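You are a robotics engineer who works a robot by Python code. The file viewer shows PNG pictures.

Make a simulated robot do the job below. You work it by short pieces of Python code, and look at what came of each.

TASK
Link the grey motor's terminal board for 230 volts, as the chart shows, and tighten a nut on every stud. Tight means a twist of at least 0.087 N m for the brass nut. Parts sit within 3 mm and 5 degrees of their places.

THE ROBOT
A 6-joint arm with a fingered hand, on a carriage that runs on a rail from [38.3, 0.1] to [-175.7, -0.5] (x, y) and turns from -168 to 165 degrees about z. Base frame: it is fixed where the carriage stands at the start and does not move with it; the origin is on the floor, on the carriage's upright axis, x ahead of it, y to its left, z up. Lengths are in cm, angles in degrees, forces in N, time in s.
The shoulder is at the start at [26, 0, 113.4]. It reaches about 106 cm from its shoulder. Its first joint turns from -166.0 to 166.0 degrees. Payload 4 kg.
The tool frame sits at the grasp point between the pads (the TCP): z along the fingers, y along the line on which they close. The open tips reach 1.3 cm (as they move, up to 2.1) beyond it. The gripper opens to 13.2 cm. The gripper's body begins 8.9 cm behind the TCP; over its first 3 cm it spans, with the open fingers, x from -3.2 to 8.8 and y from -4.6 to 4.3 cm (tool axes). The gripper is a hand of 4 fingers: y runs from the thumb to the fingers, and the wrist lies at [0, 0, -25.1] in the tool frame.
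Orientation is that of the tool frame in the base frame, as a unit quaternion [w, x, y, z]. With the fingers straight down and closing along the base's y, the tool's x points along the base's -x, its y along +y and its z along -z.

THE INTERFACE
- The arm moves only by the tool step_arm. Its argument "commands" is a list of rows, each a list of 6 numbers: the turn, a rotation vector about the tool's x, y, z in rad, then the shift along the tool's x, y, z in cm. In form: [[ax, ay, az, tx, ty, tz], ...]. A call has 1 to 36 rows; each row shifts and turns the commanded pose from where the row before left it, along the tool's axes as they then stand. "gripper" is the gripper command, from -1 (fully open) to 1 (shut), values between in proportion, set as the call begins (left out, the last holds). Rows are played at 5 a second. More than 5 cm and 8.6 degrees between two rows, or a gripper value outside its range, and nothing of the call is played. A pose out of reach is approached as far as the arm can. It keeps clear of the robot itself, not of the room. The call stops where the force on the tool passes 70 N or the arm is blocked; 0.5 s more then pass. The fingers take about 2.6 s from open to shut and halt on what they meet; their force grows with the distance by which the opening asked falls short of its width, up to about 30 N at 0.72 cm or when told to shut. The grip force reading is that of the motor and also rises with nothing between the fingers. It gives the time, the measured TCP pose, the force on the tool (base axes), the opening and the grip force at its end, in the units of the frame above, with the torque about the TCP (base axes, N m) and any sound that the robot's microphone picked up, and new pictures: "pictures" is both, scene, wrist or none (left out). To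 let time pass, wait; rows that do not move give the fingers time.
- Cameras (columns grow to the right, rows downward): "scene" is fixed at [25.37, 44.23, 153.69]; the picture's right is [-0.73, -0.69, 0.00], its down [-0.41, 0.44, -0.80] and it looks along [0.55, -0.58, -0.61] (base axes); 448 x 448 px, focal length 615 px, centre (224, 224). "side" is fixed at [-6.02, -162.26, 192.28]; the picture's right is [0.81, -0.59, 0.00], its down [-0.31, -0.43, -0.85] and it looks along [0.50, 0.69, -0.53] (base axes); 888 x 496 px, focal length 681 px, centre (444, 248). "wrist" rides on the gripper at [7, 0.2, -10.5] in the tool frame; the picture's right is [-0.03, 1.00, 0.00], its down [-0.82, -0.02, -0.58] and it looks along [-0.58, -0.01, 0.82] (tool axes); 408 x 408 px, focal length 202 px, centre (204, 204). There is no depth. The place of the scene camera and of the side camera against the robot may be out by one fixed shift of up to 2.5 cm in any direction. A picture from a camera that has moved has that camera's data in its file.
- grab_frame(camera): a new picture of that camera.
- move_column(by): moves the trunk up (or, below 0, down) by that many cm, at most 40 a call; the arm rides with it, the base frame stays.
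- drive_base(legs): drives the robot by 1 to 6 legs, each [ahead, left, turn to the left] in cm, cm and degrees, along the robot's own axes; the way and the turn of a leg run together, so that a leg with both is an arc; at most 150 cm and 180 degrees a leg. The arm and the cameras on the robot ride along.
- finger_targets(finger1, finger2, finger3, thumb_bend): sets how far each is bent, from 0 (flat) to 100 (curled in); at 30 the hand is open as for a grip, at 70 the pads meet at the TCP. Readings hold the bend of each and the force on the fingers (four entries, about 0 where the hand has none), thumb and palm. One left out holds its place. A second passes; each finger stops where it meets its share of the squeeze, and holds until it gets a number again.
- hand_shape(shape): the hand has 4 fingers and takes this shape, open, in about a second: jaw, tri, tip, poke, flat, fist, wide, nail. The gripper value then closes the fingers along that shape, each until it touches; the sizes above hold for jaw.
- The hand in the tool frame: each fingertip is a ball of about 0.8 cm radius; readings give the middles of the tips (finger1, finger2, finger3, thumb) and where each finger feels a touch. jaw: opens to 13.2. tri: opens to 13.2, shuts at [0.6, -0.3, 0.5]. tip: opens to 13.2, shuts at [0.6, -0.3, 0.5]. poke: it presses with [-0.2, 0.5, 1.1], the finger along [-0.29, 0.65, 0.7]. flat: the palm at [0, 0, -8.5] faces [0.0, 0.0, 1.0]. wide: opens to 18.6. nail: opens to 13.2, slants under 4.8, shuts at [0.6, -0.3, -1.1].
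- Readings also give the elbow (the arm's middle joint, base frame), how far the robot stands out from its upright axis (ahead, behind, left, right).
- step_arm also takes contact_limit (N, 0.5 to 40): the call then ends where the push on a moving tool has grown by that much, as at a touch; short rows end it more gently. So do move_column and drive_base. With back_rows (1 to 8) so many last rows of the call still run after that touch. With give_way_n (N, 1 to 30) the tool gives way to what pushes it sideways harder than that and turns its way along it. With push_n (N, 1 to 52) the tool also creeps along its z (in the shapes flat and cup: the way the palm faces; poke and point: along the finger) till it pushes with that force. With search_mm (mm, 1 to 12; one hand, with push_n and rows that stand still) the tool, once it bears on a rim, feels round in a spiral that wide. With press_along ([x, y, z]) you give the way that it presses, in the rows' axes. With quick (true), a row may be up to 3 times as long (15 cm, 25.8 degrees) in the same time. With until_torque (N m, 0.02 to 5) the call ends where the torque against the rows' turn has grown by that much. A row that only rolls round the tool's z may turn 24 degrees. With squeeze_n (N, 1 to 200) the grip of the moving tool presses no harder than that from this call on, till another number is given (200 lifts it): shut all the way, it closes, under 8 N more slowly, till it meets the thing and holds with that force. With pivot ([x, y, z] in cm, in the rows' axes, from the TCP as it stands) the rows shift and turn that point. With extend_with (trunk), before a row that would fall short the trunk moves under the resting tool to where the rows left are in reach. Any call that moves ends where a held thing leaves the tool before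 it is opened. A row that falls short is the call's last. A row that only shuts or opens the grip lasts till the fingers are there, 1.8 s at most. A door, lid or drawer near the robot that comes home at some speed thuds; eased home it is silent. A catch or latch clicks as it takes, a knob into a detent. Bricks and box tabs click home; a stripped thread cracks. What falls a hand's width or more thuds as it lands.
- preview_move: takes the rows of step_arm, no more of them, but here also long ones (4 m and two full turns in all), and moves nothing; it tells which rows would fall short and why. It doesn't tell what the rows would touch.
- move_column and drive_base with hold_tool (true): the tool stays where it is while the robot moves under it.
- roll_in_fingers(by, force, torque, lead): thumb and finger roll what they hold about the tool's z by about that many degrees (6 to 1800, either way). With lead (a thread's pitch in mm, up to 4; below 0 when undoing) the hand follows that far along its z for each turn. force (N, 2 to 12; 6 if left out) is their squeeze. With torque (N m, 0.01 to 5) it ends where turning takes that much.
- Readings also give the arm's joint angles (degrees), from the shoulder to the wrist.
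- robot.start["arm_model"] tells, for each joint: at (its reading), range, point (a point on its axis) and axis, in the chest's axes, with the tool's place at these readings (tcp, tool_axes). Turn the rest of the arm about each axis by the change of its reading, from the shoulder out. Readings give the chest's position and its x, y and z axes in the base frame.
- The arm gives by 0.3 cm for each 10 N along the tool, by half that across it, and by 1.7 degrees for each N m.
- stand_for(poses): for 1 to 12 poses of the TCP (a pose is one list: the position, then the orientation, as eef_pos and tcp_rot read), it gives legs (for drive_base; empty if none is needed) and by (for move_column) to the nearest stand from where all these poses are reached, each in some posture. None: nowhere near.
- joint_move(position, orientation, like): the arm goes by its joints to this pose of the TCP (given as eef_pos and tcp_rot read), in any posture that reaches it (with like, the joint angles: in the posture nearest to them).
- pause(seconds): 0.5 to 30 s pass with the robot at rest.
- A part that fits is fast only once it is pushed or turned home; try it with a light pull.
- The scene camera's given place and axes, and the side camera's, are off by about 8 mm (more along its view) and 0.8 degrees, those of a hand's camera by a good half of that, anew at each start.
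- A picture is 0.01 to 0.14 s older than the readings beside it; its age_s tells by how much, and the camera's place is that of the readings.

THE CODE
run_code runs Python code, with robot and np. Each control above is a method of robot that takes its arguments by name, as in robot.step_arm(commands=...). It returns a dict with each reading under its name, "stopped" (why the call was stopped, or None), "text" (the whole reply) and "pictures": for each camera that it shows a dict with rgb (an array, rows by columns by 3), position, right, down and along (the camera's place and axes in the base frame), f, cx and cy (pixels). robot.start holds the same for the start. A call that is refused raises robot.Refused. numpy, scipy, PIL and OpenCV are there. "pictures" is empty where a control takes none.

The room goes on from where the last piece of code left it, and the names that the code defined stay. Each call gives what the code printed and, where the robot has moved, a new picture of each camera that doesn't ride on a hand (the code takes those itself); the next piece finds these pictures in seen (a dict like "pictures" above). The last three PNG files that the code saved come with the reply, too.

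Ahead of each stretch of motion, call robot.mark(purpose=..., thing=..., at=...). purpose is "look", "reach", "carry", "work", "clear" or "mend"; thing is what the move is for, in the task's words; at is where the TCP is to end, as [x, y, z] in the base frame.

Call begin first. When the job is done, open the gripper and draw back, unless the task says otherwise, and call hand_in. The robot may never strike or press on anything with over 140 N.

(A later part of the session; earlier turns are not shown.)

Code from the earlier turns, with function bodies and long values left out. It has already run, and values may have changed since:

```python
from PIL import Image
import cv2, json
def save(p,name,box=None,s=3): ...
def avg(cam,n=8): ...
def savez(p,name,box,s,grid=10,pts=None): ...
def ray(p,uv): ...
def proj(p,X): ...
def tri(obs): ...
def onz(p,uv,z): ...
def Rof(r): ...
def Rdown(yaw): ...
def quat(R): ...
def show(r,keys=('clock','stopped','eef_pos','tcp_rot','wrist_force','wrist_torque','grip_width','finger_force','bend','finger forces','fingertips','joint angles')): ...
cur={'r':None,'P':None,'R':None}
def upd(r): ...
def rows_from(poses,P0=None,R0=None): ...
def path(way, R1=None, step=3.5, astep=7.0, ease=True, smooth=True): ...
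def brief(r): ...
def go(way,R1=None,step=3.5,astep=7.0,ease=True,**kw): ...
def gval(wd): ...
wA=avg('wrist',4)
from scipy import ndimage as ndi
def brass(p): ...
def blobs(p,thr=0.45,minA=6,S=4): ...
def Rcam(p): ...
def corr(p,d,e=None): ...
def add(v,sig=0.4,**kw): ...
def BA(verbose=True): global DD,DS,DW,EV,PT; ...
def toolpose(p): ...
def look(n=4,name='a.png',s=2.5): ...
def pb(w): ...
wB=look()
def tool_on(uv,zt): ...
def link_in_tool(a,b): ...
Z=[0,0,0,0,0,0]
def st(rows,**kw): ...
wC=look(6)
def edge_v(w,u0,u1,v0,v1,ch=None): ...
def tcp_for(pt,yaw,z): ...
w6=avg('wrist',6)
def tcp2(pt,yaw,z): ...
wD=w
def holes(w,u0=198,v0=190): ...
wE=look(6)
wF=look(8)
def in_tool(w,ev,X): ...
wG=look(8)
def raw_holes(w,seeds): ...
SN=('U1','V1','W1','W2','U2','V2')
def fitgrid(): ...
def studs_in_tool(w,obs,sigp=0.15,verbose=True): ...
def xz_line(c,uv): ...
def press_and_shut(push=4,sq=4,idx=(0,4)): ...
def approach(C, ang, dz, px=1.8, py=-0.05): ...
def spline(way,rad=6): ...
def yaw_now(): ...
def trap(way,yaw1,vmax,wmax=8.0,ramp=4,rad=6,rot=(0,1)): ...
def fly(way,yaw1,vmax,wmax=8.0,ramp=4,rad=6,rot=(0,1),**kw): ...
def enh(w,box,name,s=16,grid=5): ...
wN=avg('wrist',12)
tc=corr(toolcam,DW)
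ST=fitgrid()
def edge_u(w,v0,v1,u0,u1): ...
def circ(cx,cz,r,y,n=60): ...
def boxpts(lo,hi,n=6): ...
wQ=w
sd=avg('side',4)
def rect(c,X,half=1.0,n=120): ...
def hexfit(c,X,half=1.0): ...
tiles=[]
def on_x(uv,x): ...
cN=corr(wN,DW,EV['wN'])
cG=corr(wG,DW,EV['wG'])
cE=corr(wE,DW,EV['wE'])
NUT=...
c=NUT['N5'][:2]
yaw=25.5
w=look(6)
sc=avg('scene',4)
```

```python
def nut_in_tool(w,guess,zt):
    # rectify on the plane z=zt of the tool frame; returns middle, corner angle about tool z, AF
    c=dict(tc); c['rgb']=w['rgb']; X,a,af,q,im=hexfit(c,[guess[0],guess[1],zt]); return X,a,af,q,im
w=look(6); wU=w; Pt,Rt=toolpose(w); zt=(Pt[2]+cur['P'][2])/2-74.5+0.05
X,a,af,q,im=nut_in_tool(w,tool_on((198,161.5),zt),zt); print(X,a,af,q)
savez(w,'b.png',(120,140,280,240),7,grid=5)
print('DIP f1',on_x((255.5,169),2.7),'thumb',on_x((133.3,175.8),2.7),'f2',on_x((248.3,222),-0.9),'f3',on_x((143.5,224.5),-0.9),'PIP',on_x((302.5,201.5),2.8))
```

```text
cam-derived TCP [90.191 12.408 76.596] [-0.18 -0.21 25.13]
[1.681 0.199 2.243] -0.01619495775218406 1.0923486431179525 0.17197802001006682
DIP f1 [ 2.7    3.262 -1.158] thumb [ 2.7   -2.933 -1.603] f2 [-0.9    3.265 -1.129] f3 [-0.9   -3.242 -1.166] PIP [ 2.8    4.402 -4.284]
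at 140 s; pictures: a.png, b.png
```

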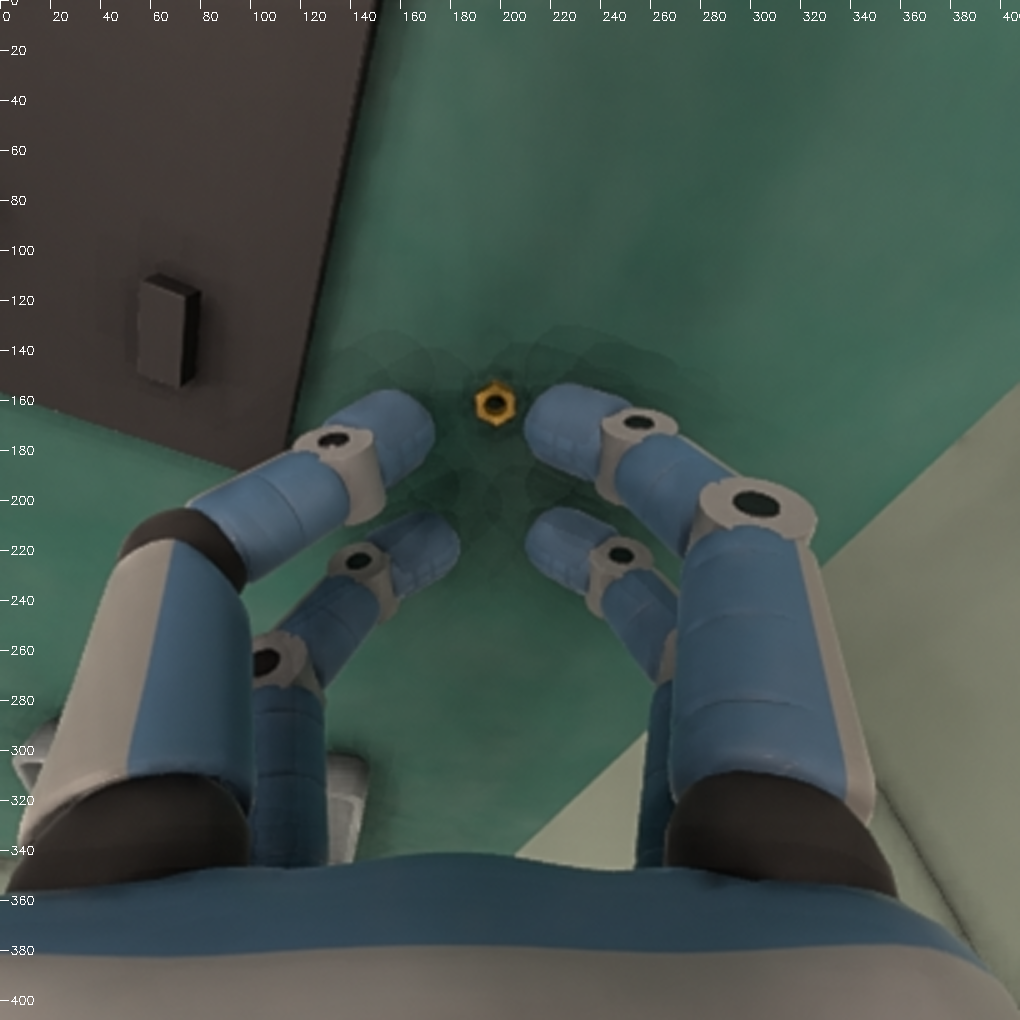

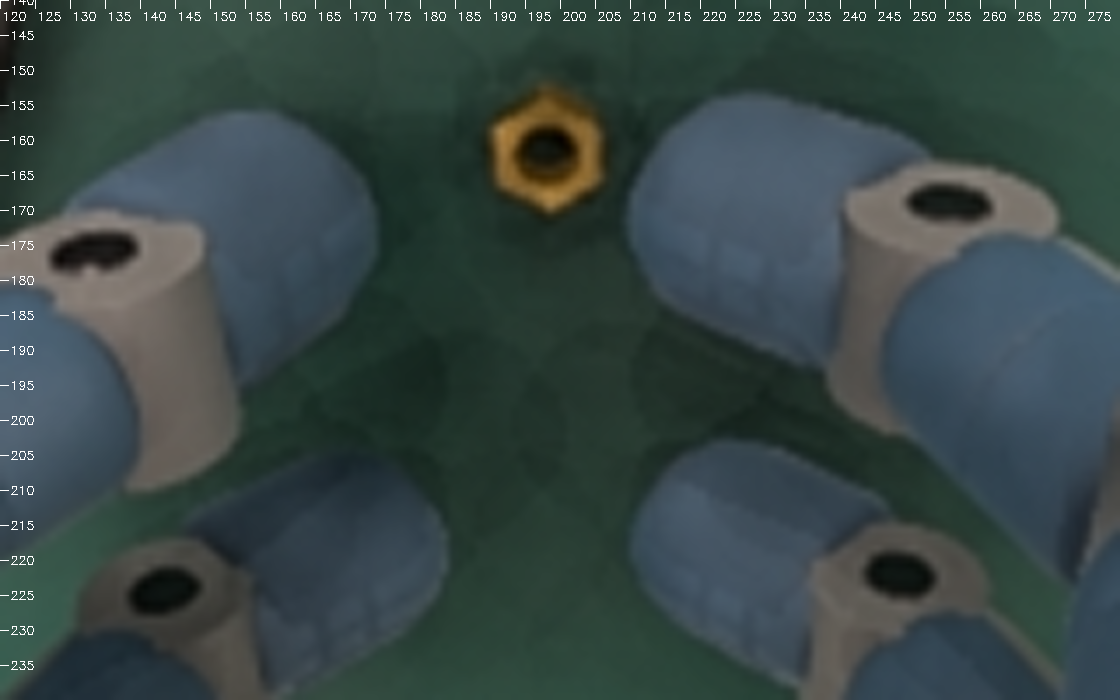

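```python
r=approach(X,0.0,1.05)
w=avg('wrist',3); savez(w,'a.png',(120,140,280,240),7,grid=5)
r=press_and_shut(push=3,sq=5)
w=avg('wrist',4); savez(w,'b.png',(120,140,280,240),7,grid=5); wV=w
```

```text
{'clock': 140.9, 'stopped': None, 'eef_pos': [90.28, 12.65, 75.56], 'wrist_force': [0.6, 0.4, -0.5], 'wrist_torque': [0.02, 0.03, -0.02], 'grip_width': 1.93, 'finger_force': 0.0, 'finger forces': [0.1, 0.0, 0.0, 0.0, 0.0, 0.0], 'fingertips': [[1.71, 1.85, 0.49], [-1.81, 1.75, 0.52], [-1.8, -1.79, 0.44], [1.83, -1.75, 0.54]]} rot [-0.16 -0.2  25.29]
   >> ["joints allow a turn about the tool's z of: [270.0, -70.0]"]
{'clock': 142.2, 'stopped': None, 'eef_pos': [90.33, 12.78, 75.34], 'wrist_force': [-0.8, 0.7, 2.7], 'wrist_torque': [-0.01, 0.0, -0.01], 'grip_width': 2.01, 'finger_force': 0.1, 'finger forces': [0.8, 0.1, 0.8, 0.0, 0.5, 0.0], 'fingertips': [[1.78, 1.67, 0.49], [-1.81, 1.75, 0.52], [-1.8, -1.79, 0.44], [1.83, -1.75, 0.54]]} rot [-0.14 -0.09 25.29]
   >> ['mean force: [-0.19, -0.15, 1.09]', 'touch: [[1.99, 1.65, 1.4], -, [-1.67, -1.66, 1.38], [2.02, -1.99, 1.42]]', "joints allow a turn about the tool's z of: [270.0, -70.0]"]
{'clock': 144.0, 'stopped': None, 'eef_pos': [90.31, 12.55, 75.58], 'wrist_force': [0.0, -0.6, 5.1], 'wrist_torque': [-0.06, 0.06, 0.01], 'grip_width': 0.01, 'finger_force': 4.6, 'finger forces': [0.0, 0.0, 0.0, 0.0, 6.3, 0.1], 'fingertips': [[1.77, 0.72, 0.42], [-1.83, 0.71, 0.5], [-1.76, -0.51, 0.51], [1.76, -0.5, 0.41]]} rot [-0.14 -0.09 25.29]
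   >> ['mean force: [0.19, -1.07, 4.46]', 'touch: [-, -, -, [1.74, -0.18, 0.82]]', "joints allow a turn about the tool's z of: [270.0, -70.0]"]
{'clock': 144.8, 'stopped': None, 'eef_pos': [90.31, 12.56, 75.58], 'wrist_force': [0.2, 0.4, 3.9], 'wrist_torque': [-0.03, 0.11, 0.02], 'grip_width': 0.01, 'finger_force': 5.3, 'finger forces': [0.0, 0.0, 0.0, 0.0, 0.0, 0.0], 'fingertips': [[1.77, 0.72, 0.42], [-1.83, 0.71, 0.5], [-1.76, -0.51, 0.51], [1.76, -0.5, 0.41]]} rot [-0.14 -0.09 25.29]
   >> ['mean force: [-0.07, 0.26, 3.68]', "joints allow a turn about the tool's z of: [270.0, -70.0]"]
{'clock': 145.6, 'stopped': None, 'eef_pos': [90.31, 12.56, 75.58], 'wrist_force': [-1.0, 1.5, 3.0], 'wrist_torque': [-0.08, 0.05, 0.01], 'grip_width': 0.01, 'finger_force': 4.8, 'finger forces': [0.0, 0.0, 0.0, 0.0, 0.0, 0.1], 'fingertips': [[1.77, 0.72, 0.42], [-1.83, 0.71, 0.5], [-1.76, -0.51, 0.51], [1.76, -0.5, 0.41]]} rot [-0.14 -0.09 25.29]
   >> ['mean force: [-0.13, 0.6, 3.32]', "joints allow a turn about the tool's z of: [270.0, -70.0]"]
{'clock': 146.4, 'stopped': None, 'eef_pos': [90.31, 12.56, 75.58], 'wrist_force': [0.3, 0.6, 3.7], 'wrist_torque': [-0.05, 0.04, 0.03], 'grip_width': 0.01, 'finger_force': 4.8, 'finger forces': [0.1, 0.0, 0.1, 0.0, 0.0, 0.1], 'fingertips': [[1.77, 0.72, 0.42], [-1.83, 0.71, 0.5], [-1.76, -0.51, 0.51], [1.76, -0.5, 0.41]]} rot [-0.14 -0.09 25.29]
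   >> ['mean force: [-0.18, 0.26, 3.2]', "joints allow a turn about the tool's z of: [270.0, -70.0]"]
at 146 s; pictures: scene, side, a.png, b.png
```

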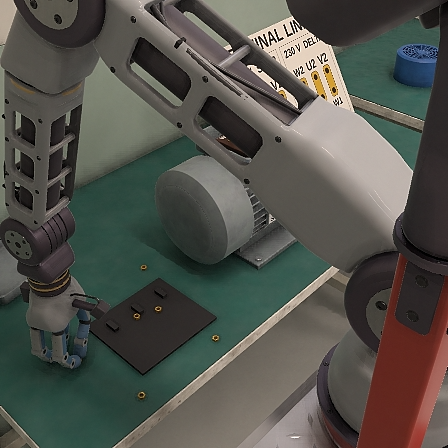

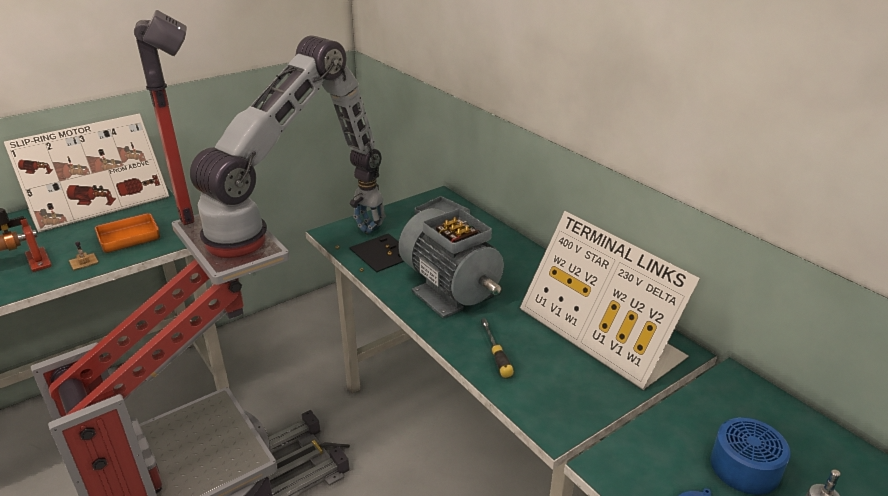

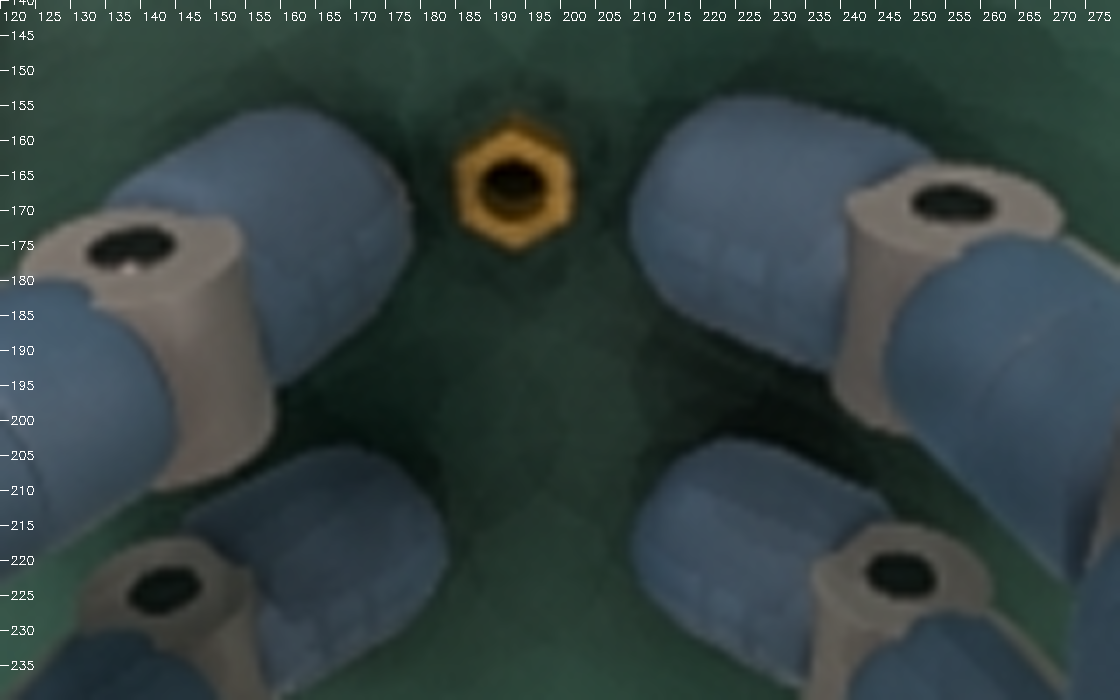

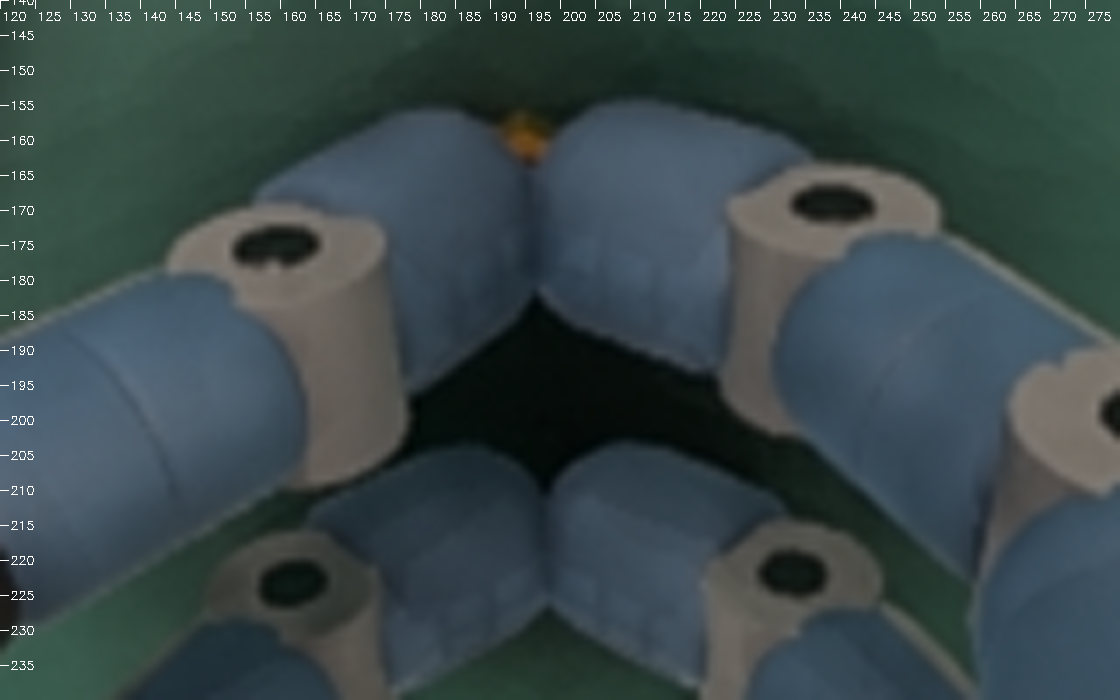

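```python
robot.mark(purpose='mend',thing='brass nut',at=[90.3,12.55,73.7])
r=st([[0,0,0,0,0,-0.4],[0,0,0,0,0,-1.0],[0,0,0,0,0,-1.1]],gripper=gval(1.5))
w=avg('wrist',3); savez(w,'b.png',(120,120,280,240),7,grid=5)
r=upd(robot.hand_shape(shape='nail'))
r=st([Z]*6+[[0,0,0,0,0,z] for z in (0.3,0.6,0.8,0.8,0.5)],gripper=gval(2.1))
w=look(6); Pt,Rt=toolpose(w); zt=(Pt[2]+cur['P'][2])/2-74.5+0.05
X,a,af,q,im=nut_in_tool(w,[1.8,0],zt); print(X,a,af,q)
```

```text
{'clock': 147.4, 'stopped': None, 'eef_pos': [90.41, 12.56, 77.89], 'wrist_force': [-0.4, 0.4, 0.7], 'wrist_torque': [0.01, 0.05, -0.01], 'grip_width': 1.41, 'finger_force': 0.0, 'finger forces': [0.0, 0.1, 0.1, 0.1, 0.0, 0.1], 'fingertips': [[1.78, 1.55, 0.54], [-1.81, 1.58, 0.46], [-1.78, -1.54, 0.48], [1.75, -1.54, 0.52]]} rot [-0.16 -0.2  25.29]
   >> ["joints allow a turn about the tool's z of: [270.0, -70.0]"]
{'clock': 153.2, 'stopped': None, 'eef_pos': [90.29, 12.67, 75.17], 'wrist_force': [0.0, 0.7, -0.1], 'wrist_torque': [-0.01, 0.0, 0.03], 'grip_width': 2.13, 'finger_force': 0.0, 'finger forces': [0.0, 0.0, 0.0, 0.0, 0.1, 0.0], 'fingertips': [[1.85, 1.87, -1.08], [-1.78, 1.95, -1.17], [-1.79, -1.76, -1.14], [1.79, -1.85, -1.13]]} rot [-0.14 -0.09 25.29]
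   >> ["joints allow a turn about the tool's z of: [270.0, -70.0]"]
cam-derived TCP [90.273 12.737 75.056] [-0.25 -0.12 25.1 ]
[ 1.754 -0.053  0.663] 0.6127335240380544 1.0729427086011942 0.1388520663430591
at 153 s; pictures: scene, side, b.png, a.png
```

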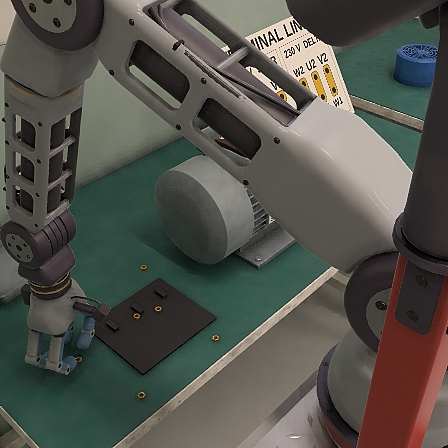

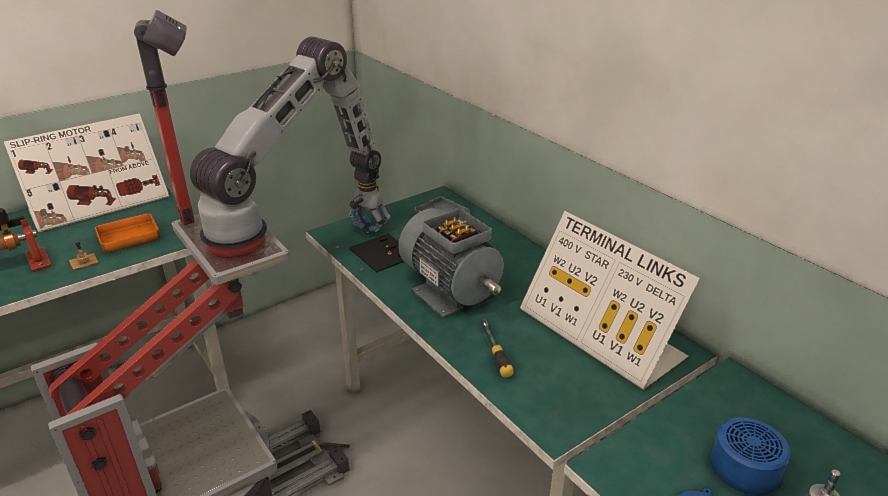

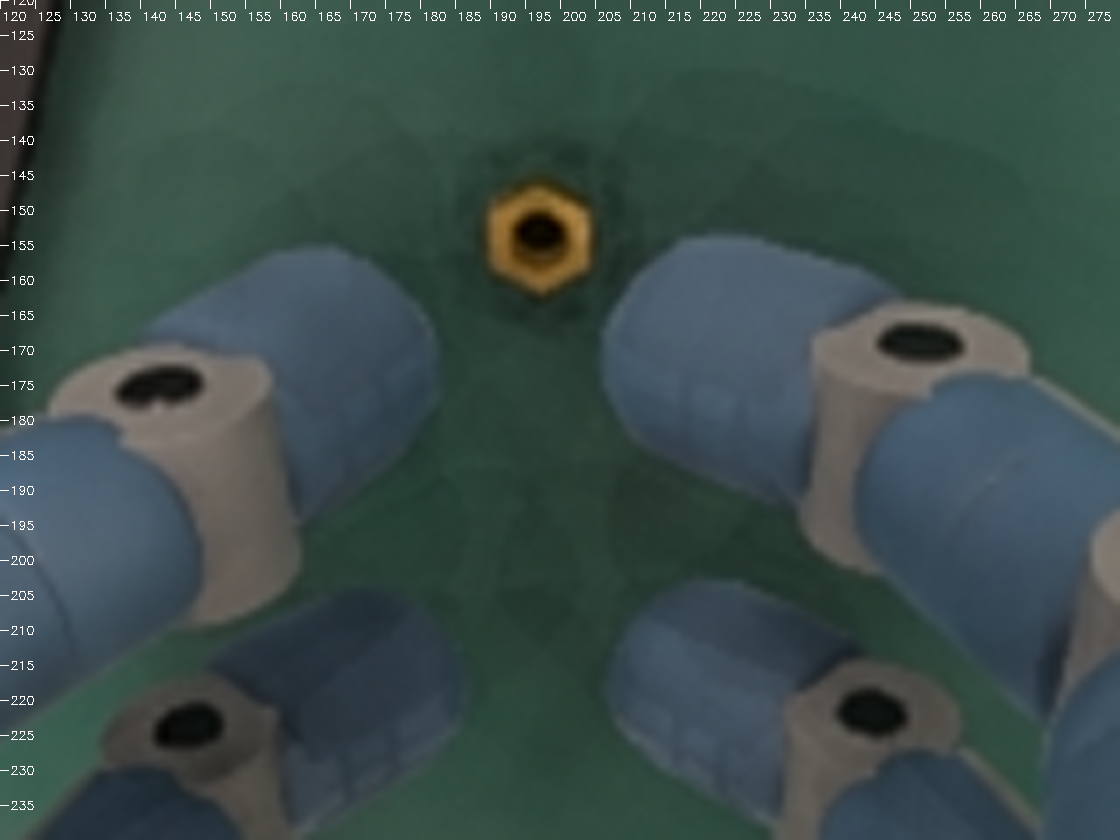

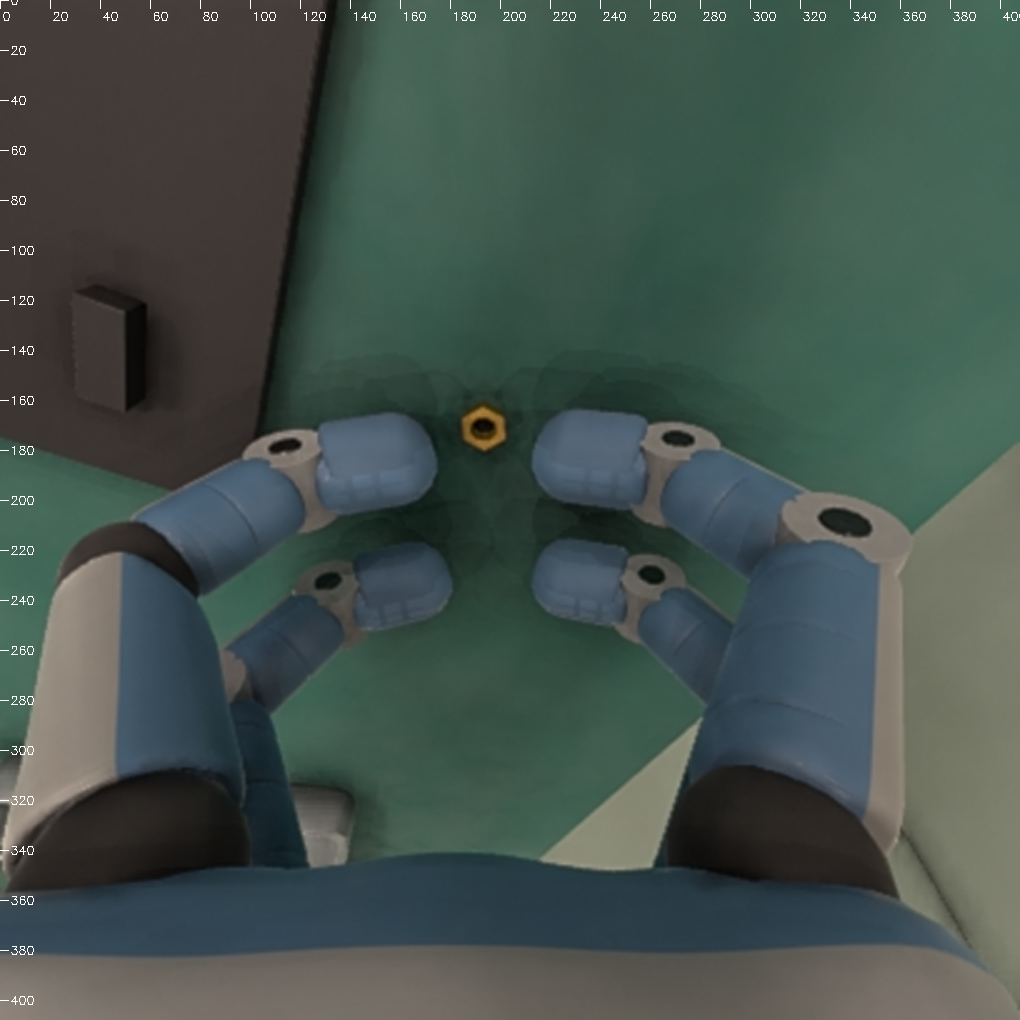

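```python
def press_and_shut(push=3,sq=5,idx=(0,4),n=6):
    r=st([Z]*4,push_n=push)
    k=0
    while max(r['finger forces'])<0.6 and k<4: r=st([Z]*2,push_n=push); k+=1
    r=st([Z]*n,gripper=1,squeeze_n=sq,push_n=push)
    if r['finger_force']<0.6*sq: r=st([Z]*3,push_n=3)
    return r
robot.mark(purpose='reach',thing='brass nut',at=[90.3,12.65,73.7])
r=approach(X,0.0,1.25,px=1.83)
r=press_and_shut()
w=avg('wrist',4); savez(w,'b.png',(150,150,240,215),12,grid=5); wV=w
```

```text
{'clock': 153.9, 'stopped': None, 'eef_pos': [90.47, 12.71, 73.68], 'wrist_force': [0.4, -0.2, 0.2], 'wrist_torque': [-0.02, 0.0, -0.01], 'grip_width': 2.13, 'finger_force': 0.1, 'finger forces': [0.0, 0.0, 0.1, 0.1, 0.0, 0.1], 'fingertips': [[1.85, 1.87, -1.08], [-1.78, 1.95, -1.17], [-1.79, -1.76, -1.14], [1.79, -1.85, -1.13]]} rot [-0.16 -0.2  25.29]
   >> ["joints allow a turn about the tool's z of: [270.0, -70.0]"]
{'clock': 154.9, 'stopped': None, 'eef_pos': [90.42, 12.58, 73.74], 'wrist_force': [-0.4, 0.0, 2.5], 'wrist_torque': [0.0, -0.01, 0.04], 'grip_width': 2.14, 'finger_force': 0.0, 'finger forces': [0.5, 0.5, 0.6, 0.1, 0.8, 0.0], 'fingertips': [[1.85, 1.87, -1.08], [-1.76, 1.77, -1.1], [-1.79, -1.76, -1.14], [1.79, -1.85, -1.13]]} rot [-0.16 -0.2  25.29]
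   >> ['mean force: [0.03, -0.19, 1.66]', 'touch: [[1.79, 1.86, -0.36], [-1.81, 1.82, -0.33], [-1.66, -1.68, -0.25], [1.79, -1.8, -0.33]]', "joints allow a turn about the tool's z of: [270.0, -70.0]"]
{'clock': 156.5, 'stopped': None, 'eef_pos': [90.39, 12.64, 73.66], 'wrist_force': [0.0, 0.5, 1.6], 'wrist_torque': [-0.03, 0.04, 0.01], 'grip_width': 0.43, 'finger_force': 4.7, 'finger forces': [4.6, 0.0, 0.0, 0.2, 4.2, 0.0], 'fingertips': [[1.75, 1.07, -1.19], [-1.72, 0.7, -1.24], [-1.83, -0.64, -1.21], [1.83, -1.18, -1.24]]} rot [-0.14 -0.09 25.29]
   >> ['mean force: [-0.22, 0.03, 2.56]', 'touch: [[1.89, 0.5, -0.78], -, -, [1.82, -0.46, -0.9]]', "joints allow a turn about the tool's z of: [270.0, -70.0]"]
at 157 s; pictures: scene, side, b.png
```

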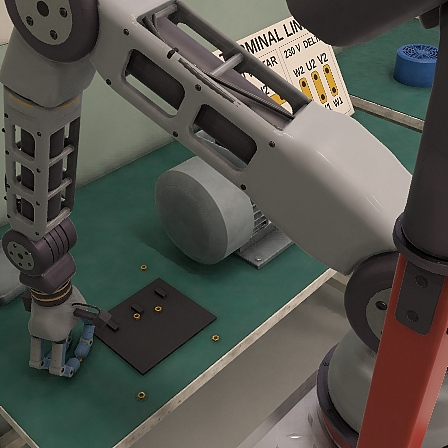

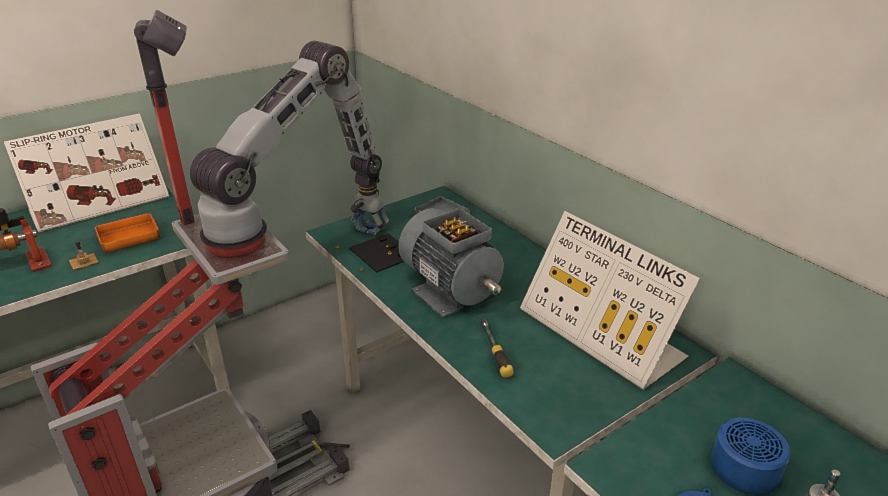

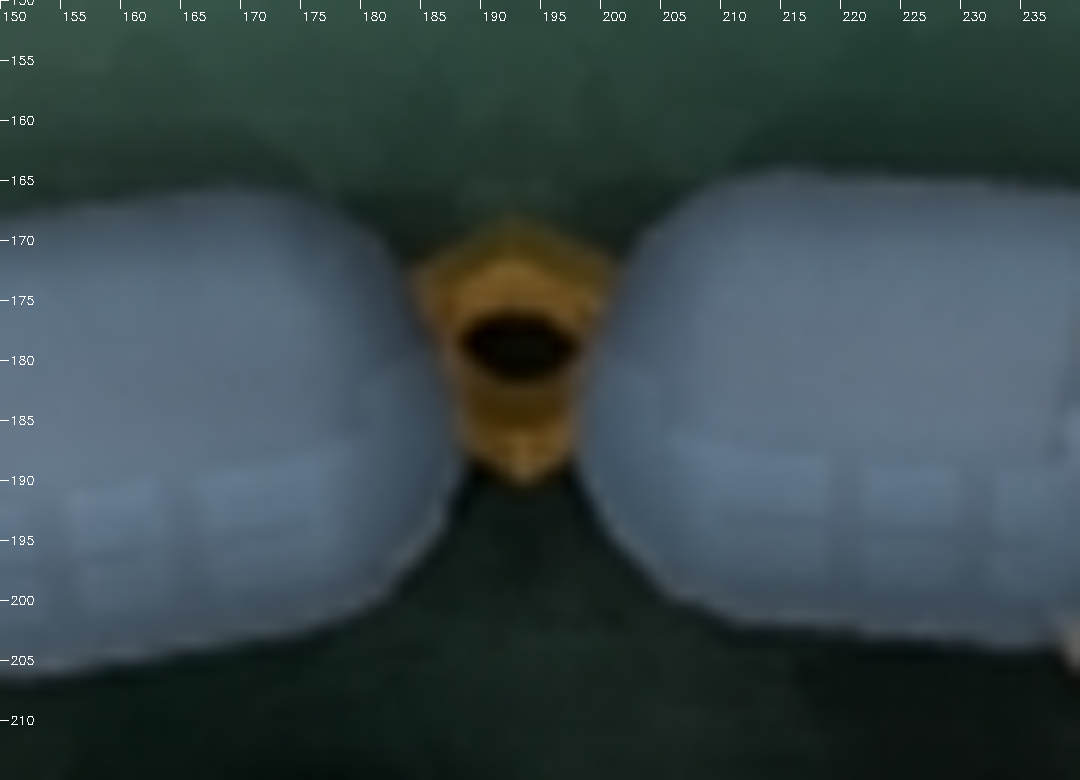

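```python
robot.mark(purpose='carry',thing='brass nut',at=[95.6,-35.6,97.0])
r=st([[0,0,0,0,0,-0.5]]+[[0,0,0,0,0,-0.75]]*3)
w=avg('wrist',8); savez(w,'b.png',(150,150,240,215),12,grid=5); wW=w
print(raw_holes(wV,[(193.3,178.9)]),raw_holes(wW,[(193.3,178.9)]))
```

```text
{'clock': 157.7, 'stopped': None, 'eef_pos': [90.33, 12.63, 76.32], 'wrist_force': [-0.3, 1.2, 0.2], 'wrist_torque': [-0.03, -0.01, -0.01], 'grip_width': 0.3, 'finger_force': 5.1, 'finger forces': [3.4, 0.0, 0.0, 0.1, 3.4, 0.0], 'fingertips': [[1.81, 1.0, -1.13], [-1.72, 0.7, -1.24], [-1.83, -0.64, -1.21], [1.7, -1.16, -1.05]]} rot [-0.16 -0.2  25.29]
   >> ['touch: [[1.99, 0.35, -0.45], -, -, [1.93, -0.59, -0.47]]', "joints allow a turn about the tool's z of: [270.0, -70.0]"]
[[197.477 179.74   13.25   17.5  ]] [[193.766 180.439  17.5    17.5  ]]
at 158 s; pictures: scene, side, b.png
```

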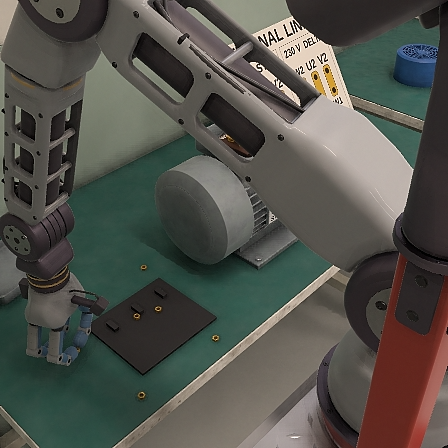

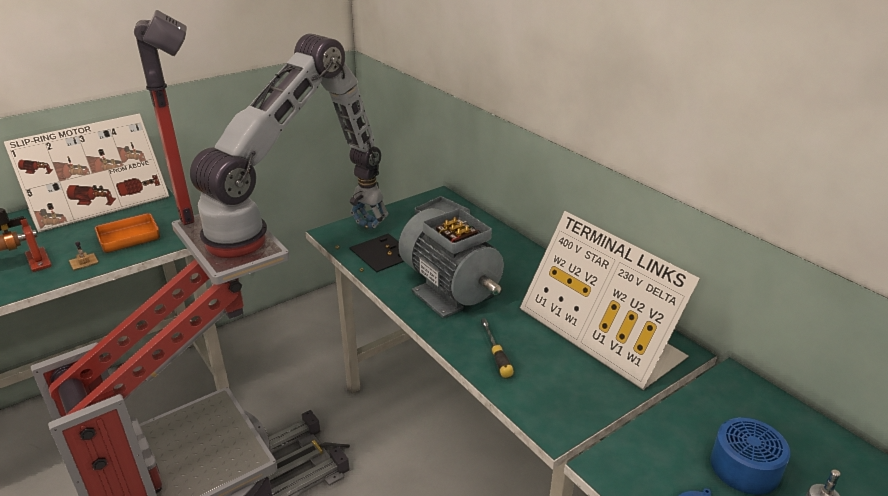

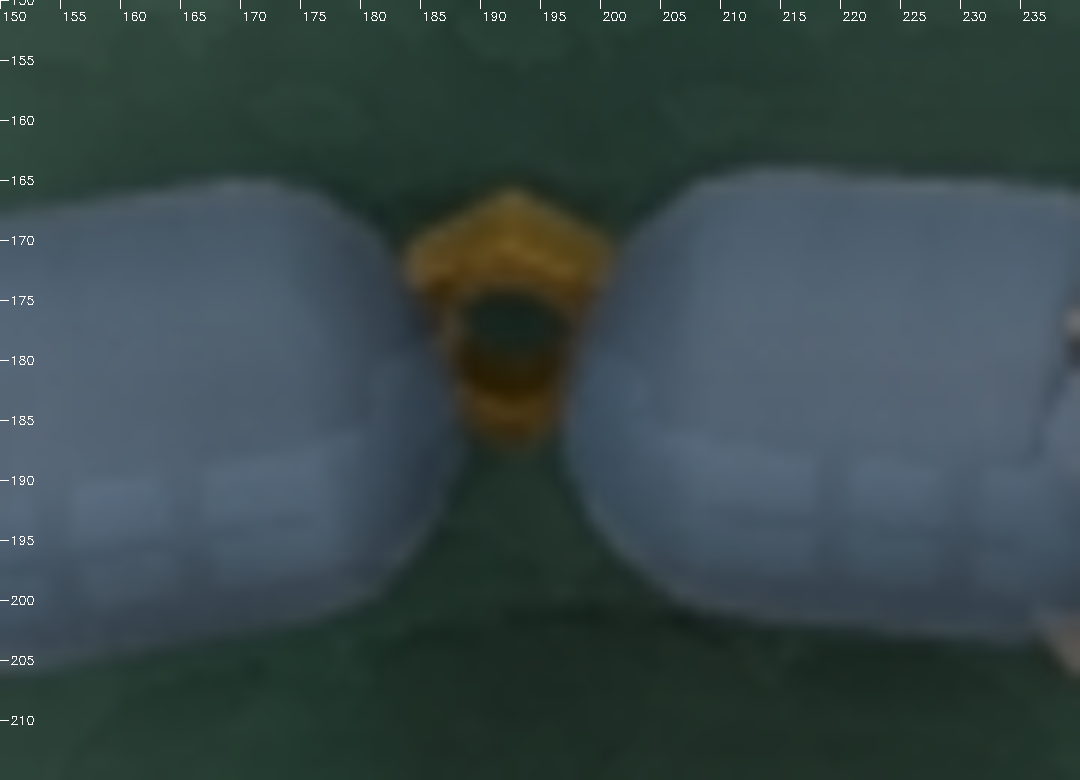

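```python
r=fly([[90.5,10,92],[92,-8,101]],5,1.5,rad=10)
w=avg('wrist',8); savez(w,'b.png',(150,150,240,215),12,grid=5); wX=w
```

```text
rows 27
{'clock': 163.4, 'stopped': None, 'eef_pos': [92.12, -7.83, 100.98], 'wrist_force': [-0.4, -0.2, -0.4], 'wrist_torque': [-0.01, 0.01, 0.01], 'grip_width': 0.27, 'finger_force': 5.4, 'finger forces': [4.1, 0.1, 0.0, 0.0, 4.0, 0.0], 'fingertips': [[1.81, 1.0, -1.13], [-1.72, 0.7, -1.24], [-1.83, -0.64, -1.21], [1.85, -1.02, -1.14]]} rot [0.01 0.11 5.39]
   >> ['touch: [[1.88, 0.5, -0.39], -, -, [1.84, -0.42, -0.35]]', "joints allow a turn about the tool's z of: [270.0, -60.0]"]
at 163 s; pictures: scene, side, b.png
```

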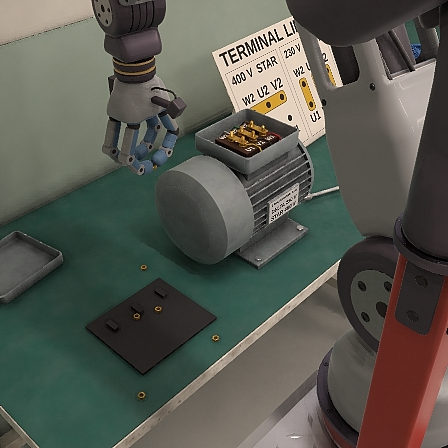

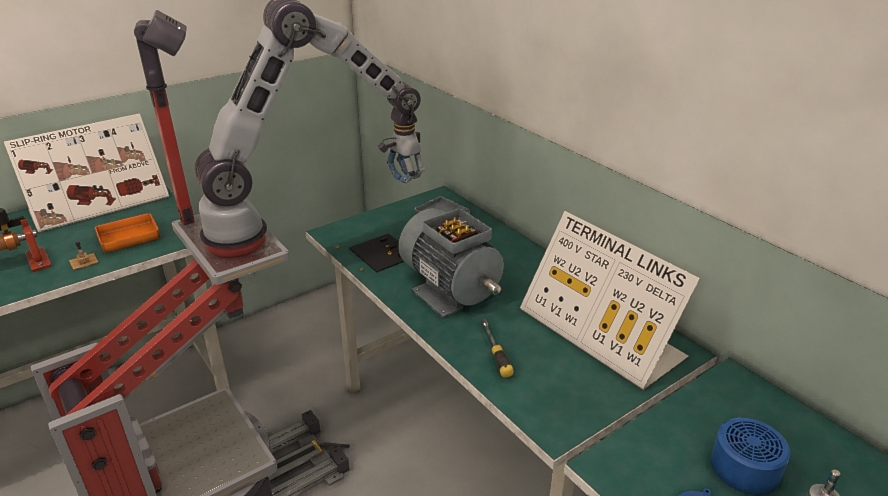

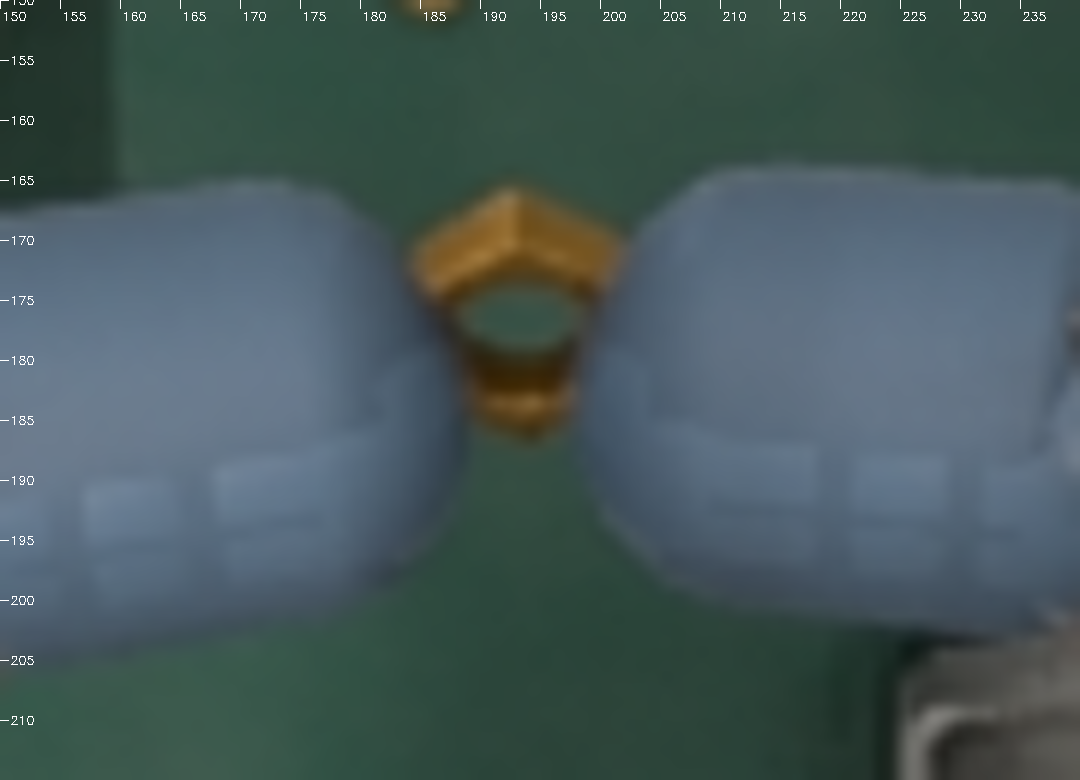

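```python
r=fly([[95.0,-30,101],[95.7,-35.6,99.2]],0,1.55,rad=6)
w=look(10); wY=w; savez(w,'b.png',(160,85,300,200),9,grid=5)
c=corr(w,DW); print({k:proj(c,ST[k]).round(1) for k in SN})
```

```text
rows 22
{'clock': 168.2, 'stopped': None, 'eef_pos': [95.64, -35.69, 99.21], 'wrist_force': [-0.8, -0.4, 0.0], 'wrist_torque': [0.02, 0.0, 0.02], 'grip_width': 0.27, 'finger_force': 4.8, 'finger forces': [4.0, 0.0, 0.0, 0.0, 4.1, 0.0], 'fingertips': [[1.81, 1.0, -1.13], [-1.72, 0.7, -1.24], [-1.83, -0.64, -1.21], [1.85, -1.02, -1.14]]} rot [ 0.    0.   -0.23]
   >> ['touch: [[1.87, 0.5, -0.4], -, -, [1.93, -0.47, -0.33]]', "joints allow a turn about the tool's z of: [290.0, -50.0]"]
cam-derived TCP [ 95.526 -35.745  99.168] [-0.04  0.02 -0.39]
{'U1': array([290.5, 112.7]), 'V1': array([241.7, 114.3]), 'W1': array([193.2, 115.8]), 'W2': array([281.2, 158.7]), 'U2': array([238.3, 159.9]), 'V2': array([195.8, 161.1])}
at 168 s; pictures: scene, side, a.png, b.png
```

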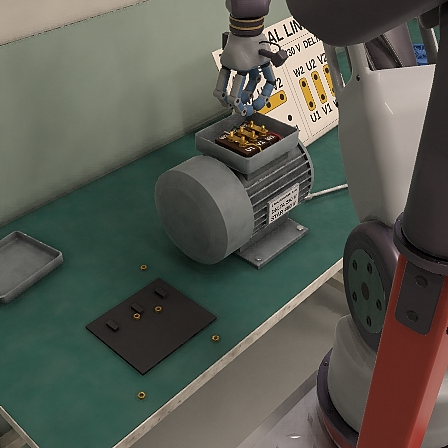

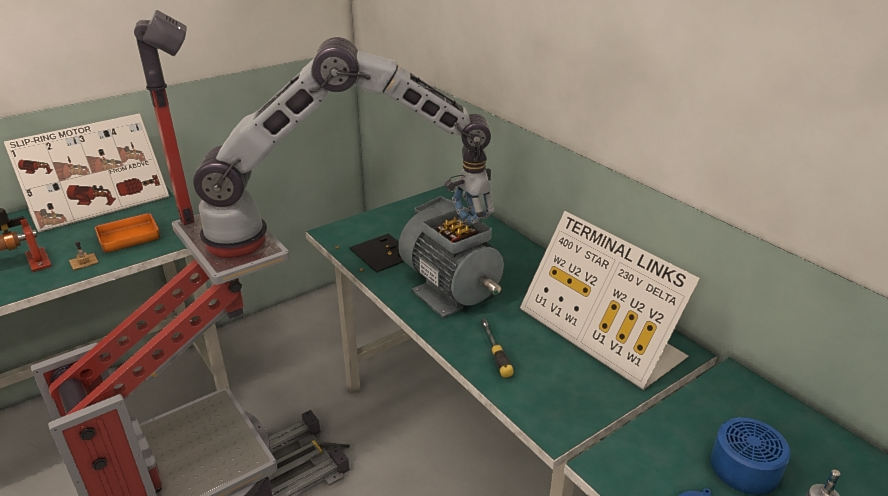

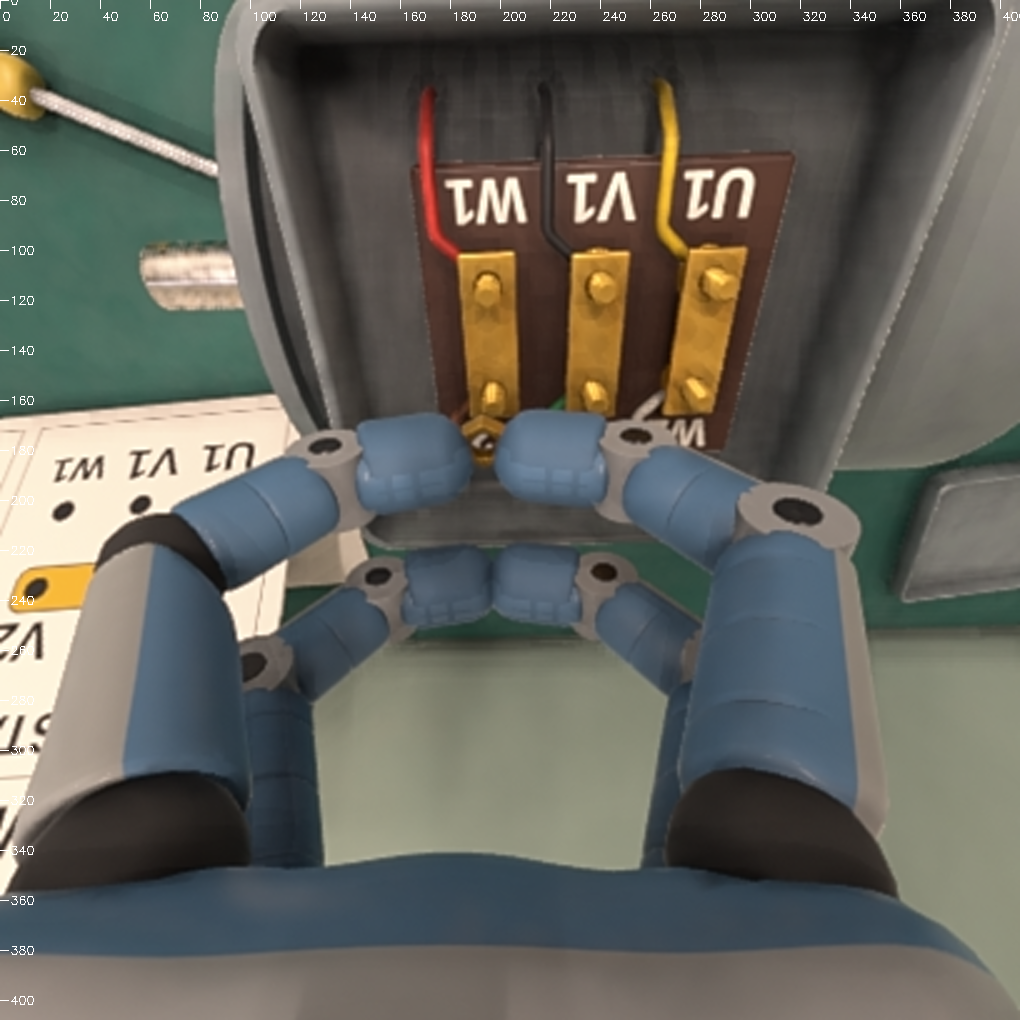

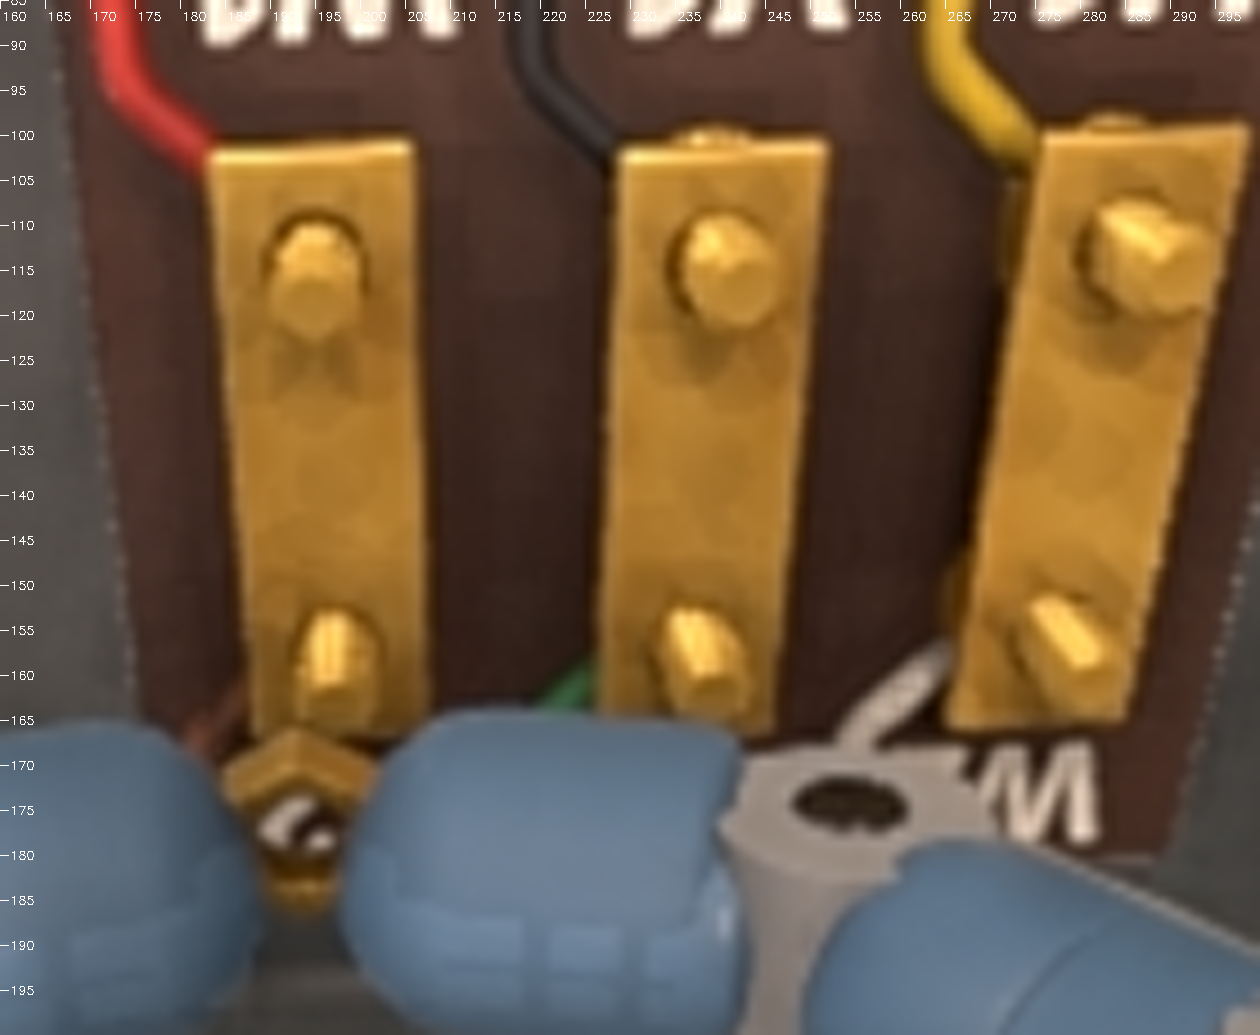

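```python
o=studs_in_tool(wY,dict(W1=(194.7,118.9),V1=(241.6,117.5),U1=(289.2,116.3),V2=(197.0,163.2),U2=(238.9,162.3),W2=(280.7,161.2)),sigp=0.25); print(o['V2'])
NM=tool_on((193.3,176.3),-0.16); print(NM, tool_on((193.3,178.9),-0.47))
d=o['V2']-NM; print(d)
dz=d[2]-0.25-0.25
r=st([[0,0,0,d[0]*.7,d[1]*.7,dz*.5],[0,0,0,d[0]*.3,d[1]*.3,dz*.5]])
w=avg('wrist',10); wZ=w; savez(w,'b.png',(160,95,310,200),8,grid=5); im=dict(w); im['rgb']=np.clip(w['rgb']*1.5,0,255); savez(im,'a.png',(175,150,215,195),22,grid=5)
```

```text
e [-0.214 -0.056  0.188 -0.02   0.071  0.035] res [-0.14  0.27  0.3   0.23  0.38 -0.03 -0.12 -0.01 -0.33 -0.24 -0.17 -0.28]
[1.694 0.112 2.003]
[ 1.842 -0.032 -0.16 ] [ 1.839 -0.019 -0.47 ]
[-0.148  0.144  2.163]
{'clock': 168.9, 'stopped': None, 'eef_pos': [95.98, -35.58, 97.45], 'wrist_force': [0.3, 0.0, -0.5], 'wrist_torque': [0.0, 0.03, -0.01], 'grip_width': 0.27, 'finger_force': 5.2, 'finger forces': [4.1, 0.1, 0.0, 0.0, 4.0, 0.1], 'fingertips': [[1.81, 1.0, -1.13], [-1.72, 0.7, -1.24], [-1.83, -0.64, -1.21], [1.85, -1.02, -1.14]]} rot [-0.11  0.11 -0.23]
   >> ['touch: [[1.93, 0.53, -0.38], -, -, [1.87, -0.53, -0.45]]', "joints allow a turn about the tool's z of: [290.0, -50.0]"]
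at 169 s; pictures: scene, side, b.png, a.png
```

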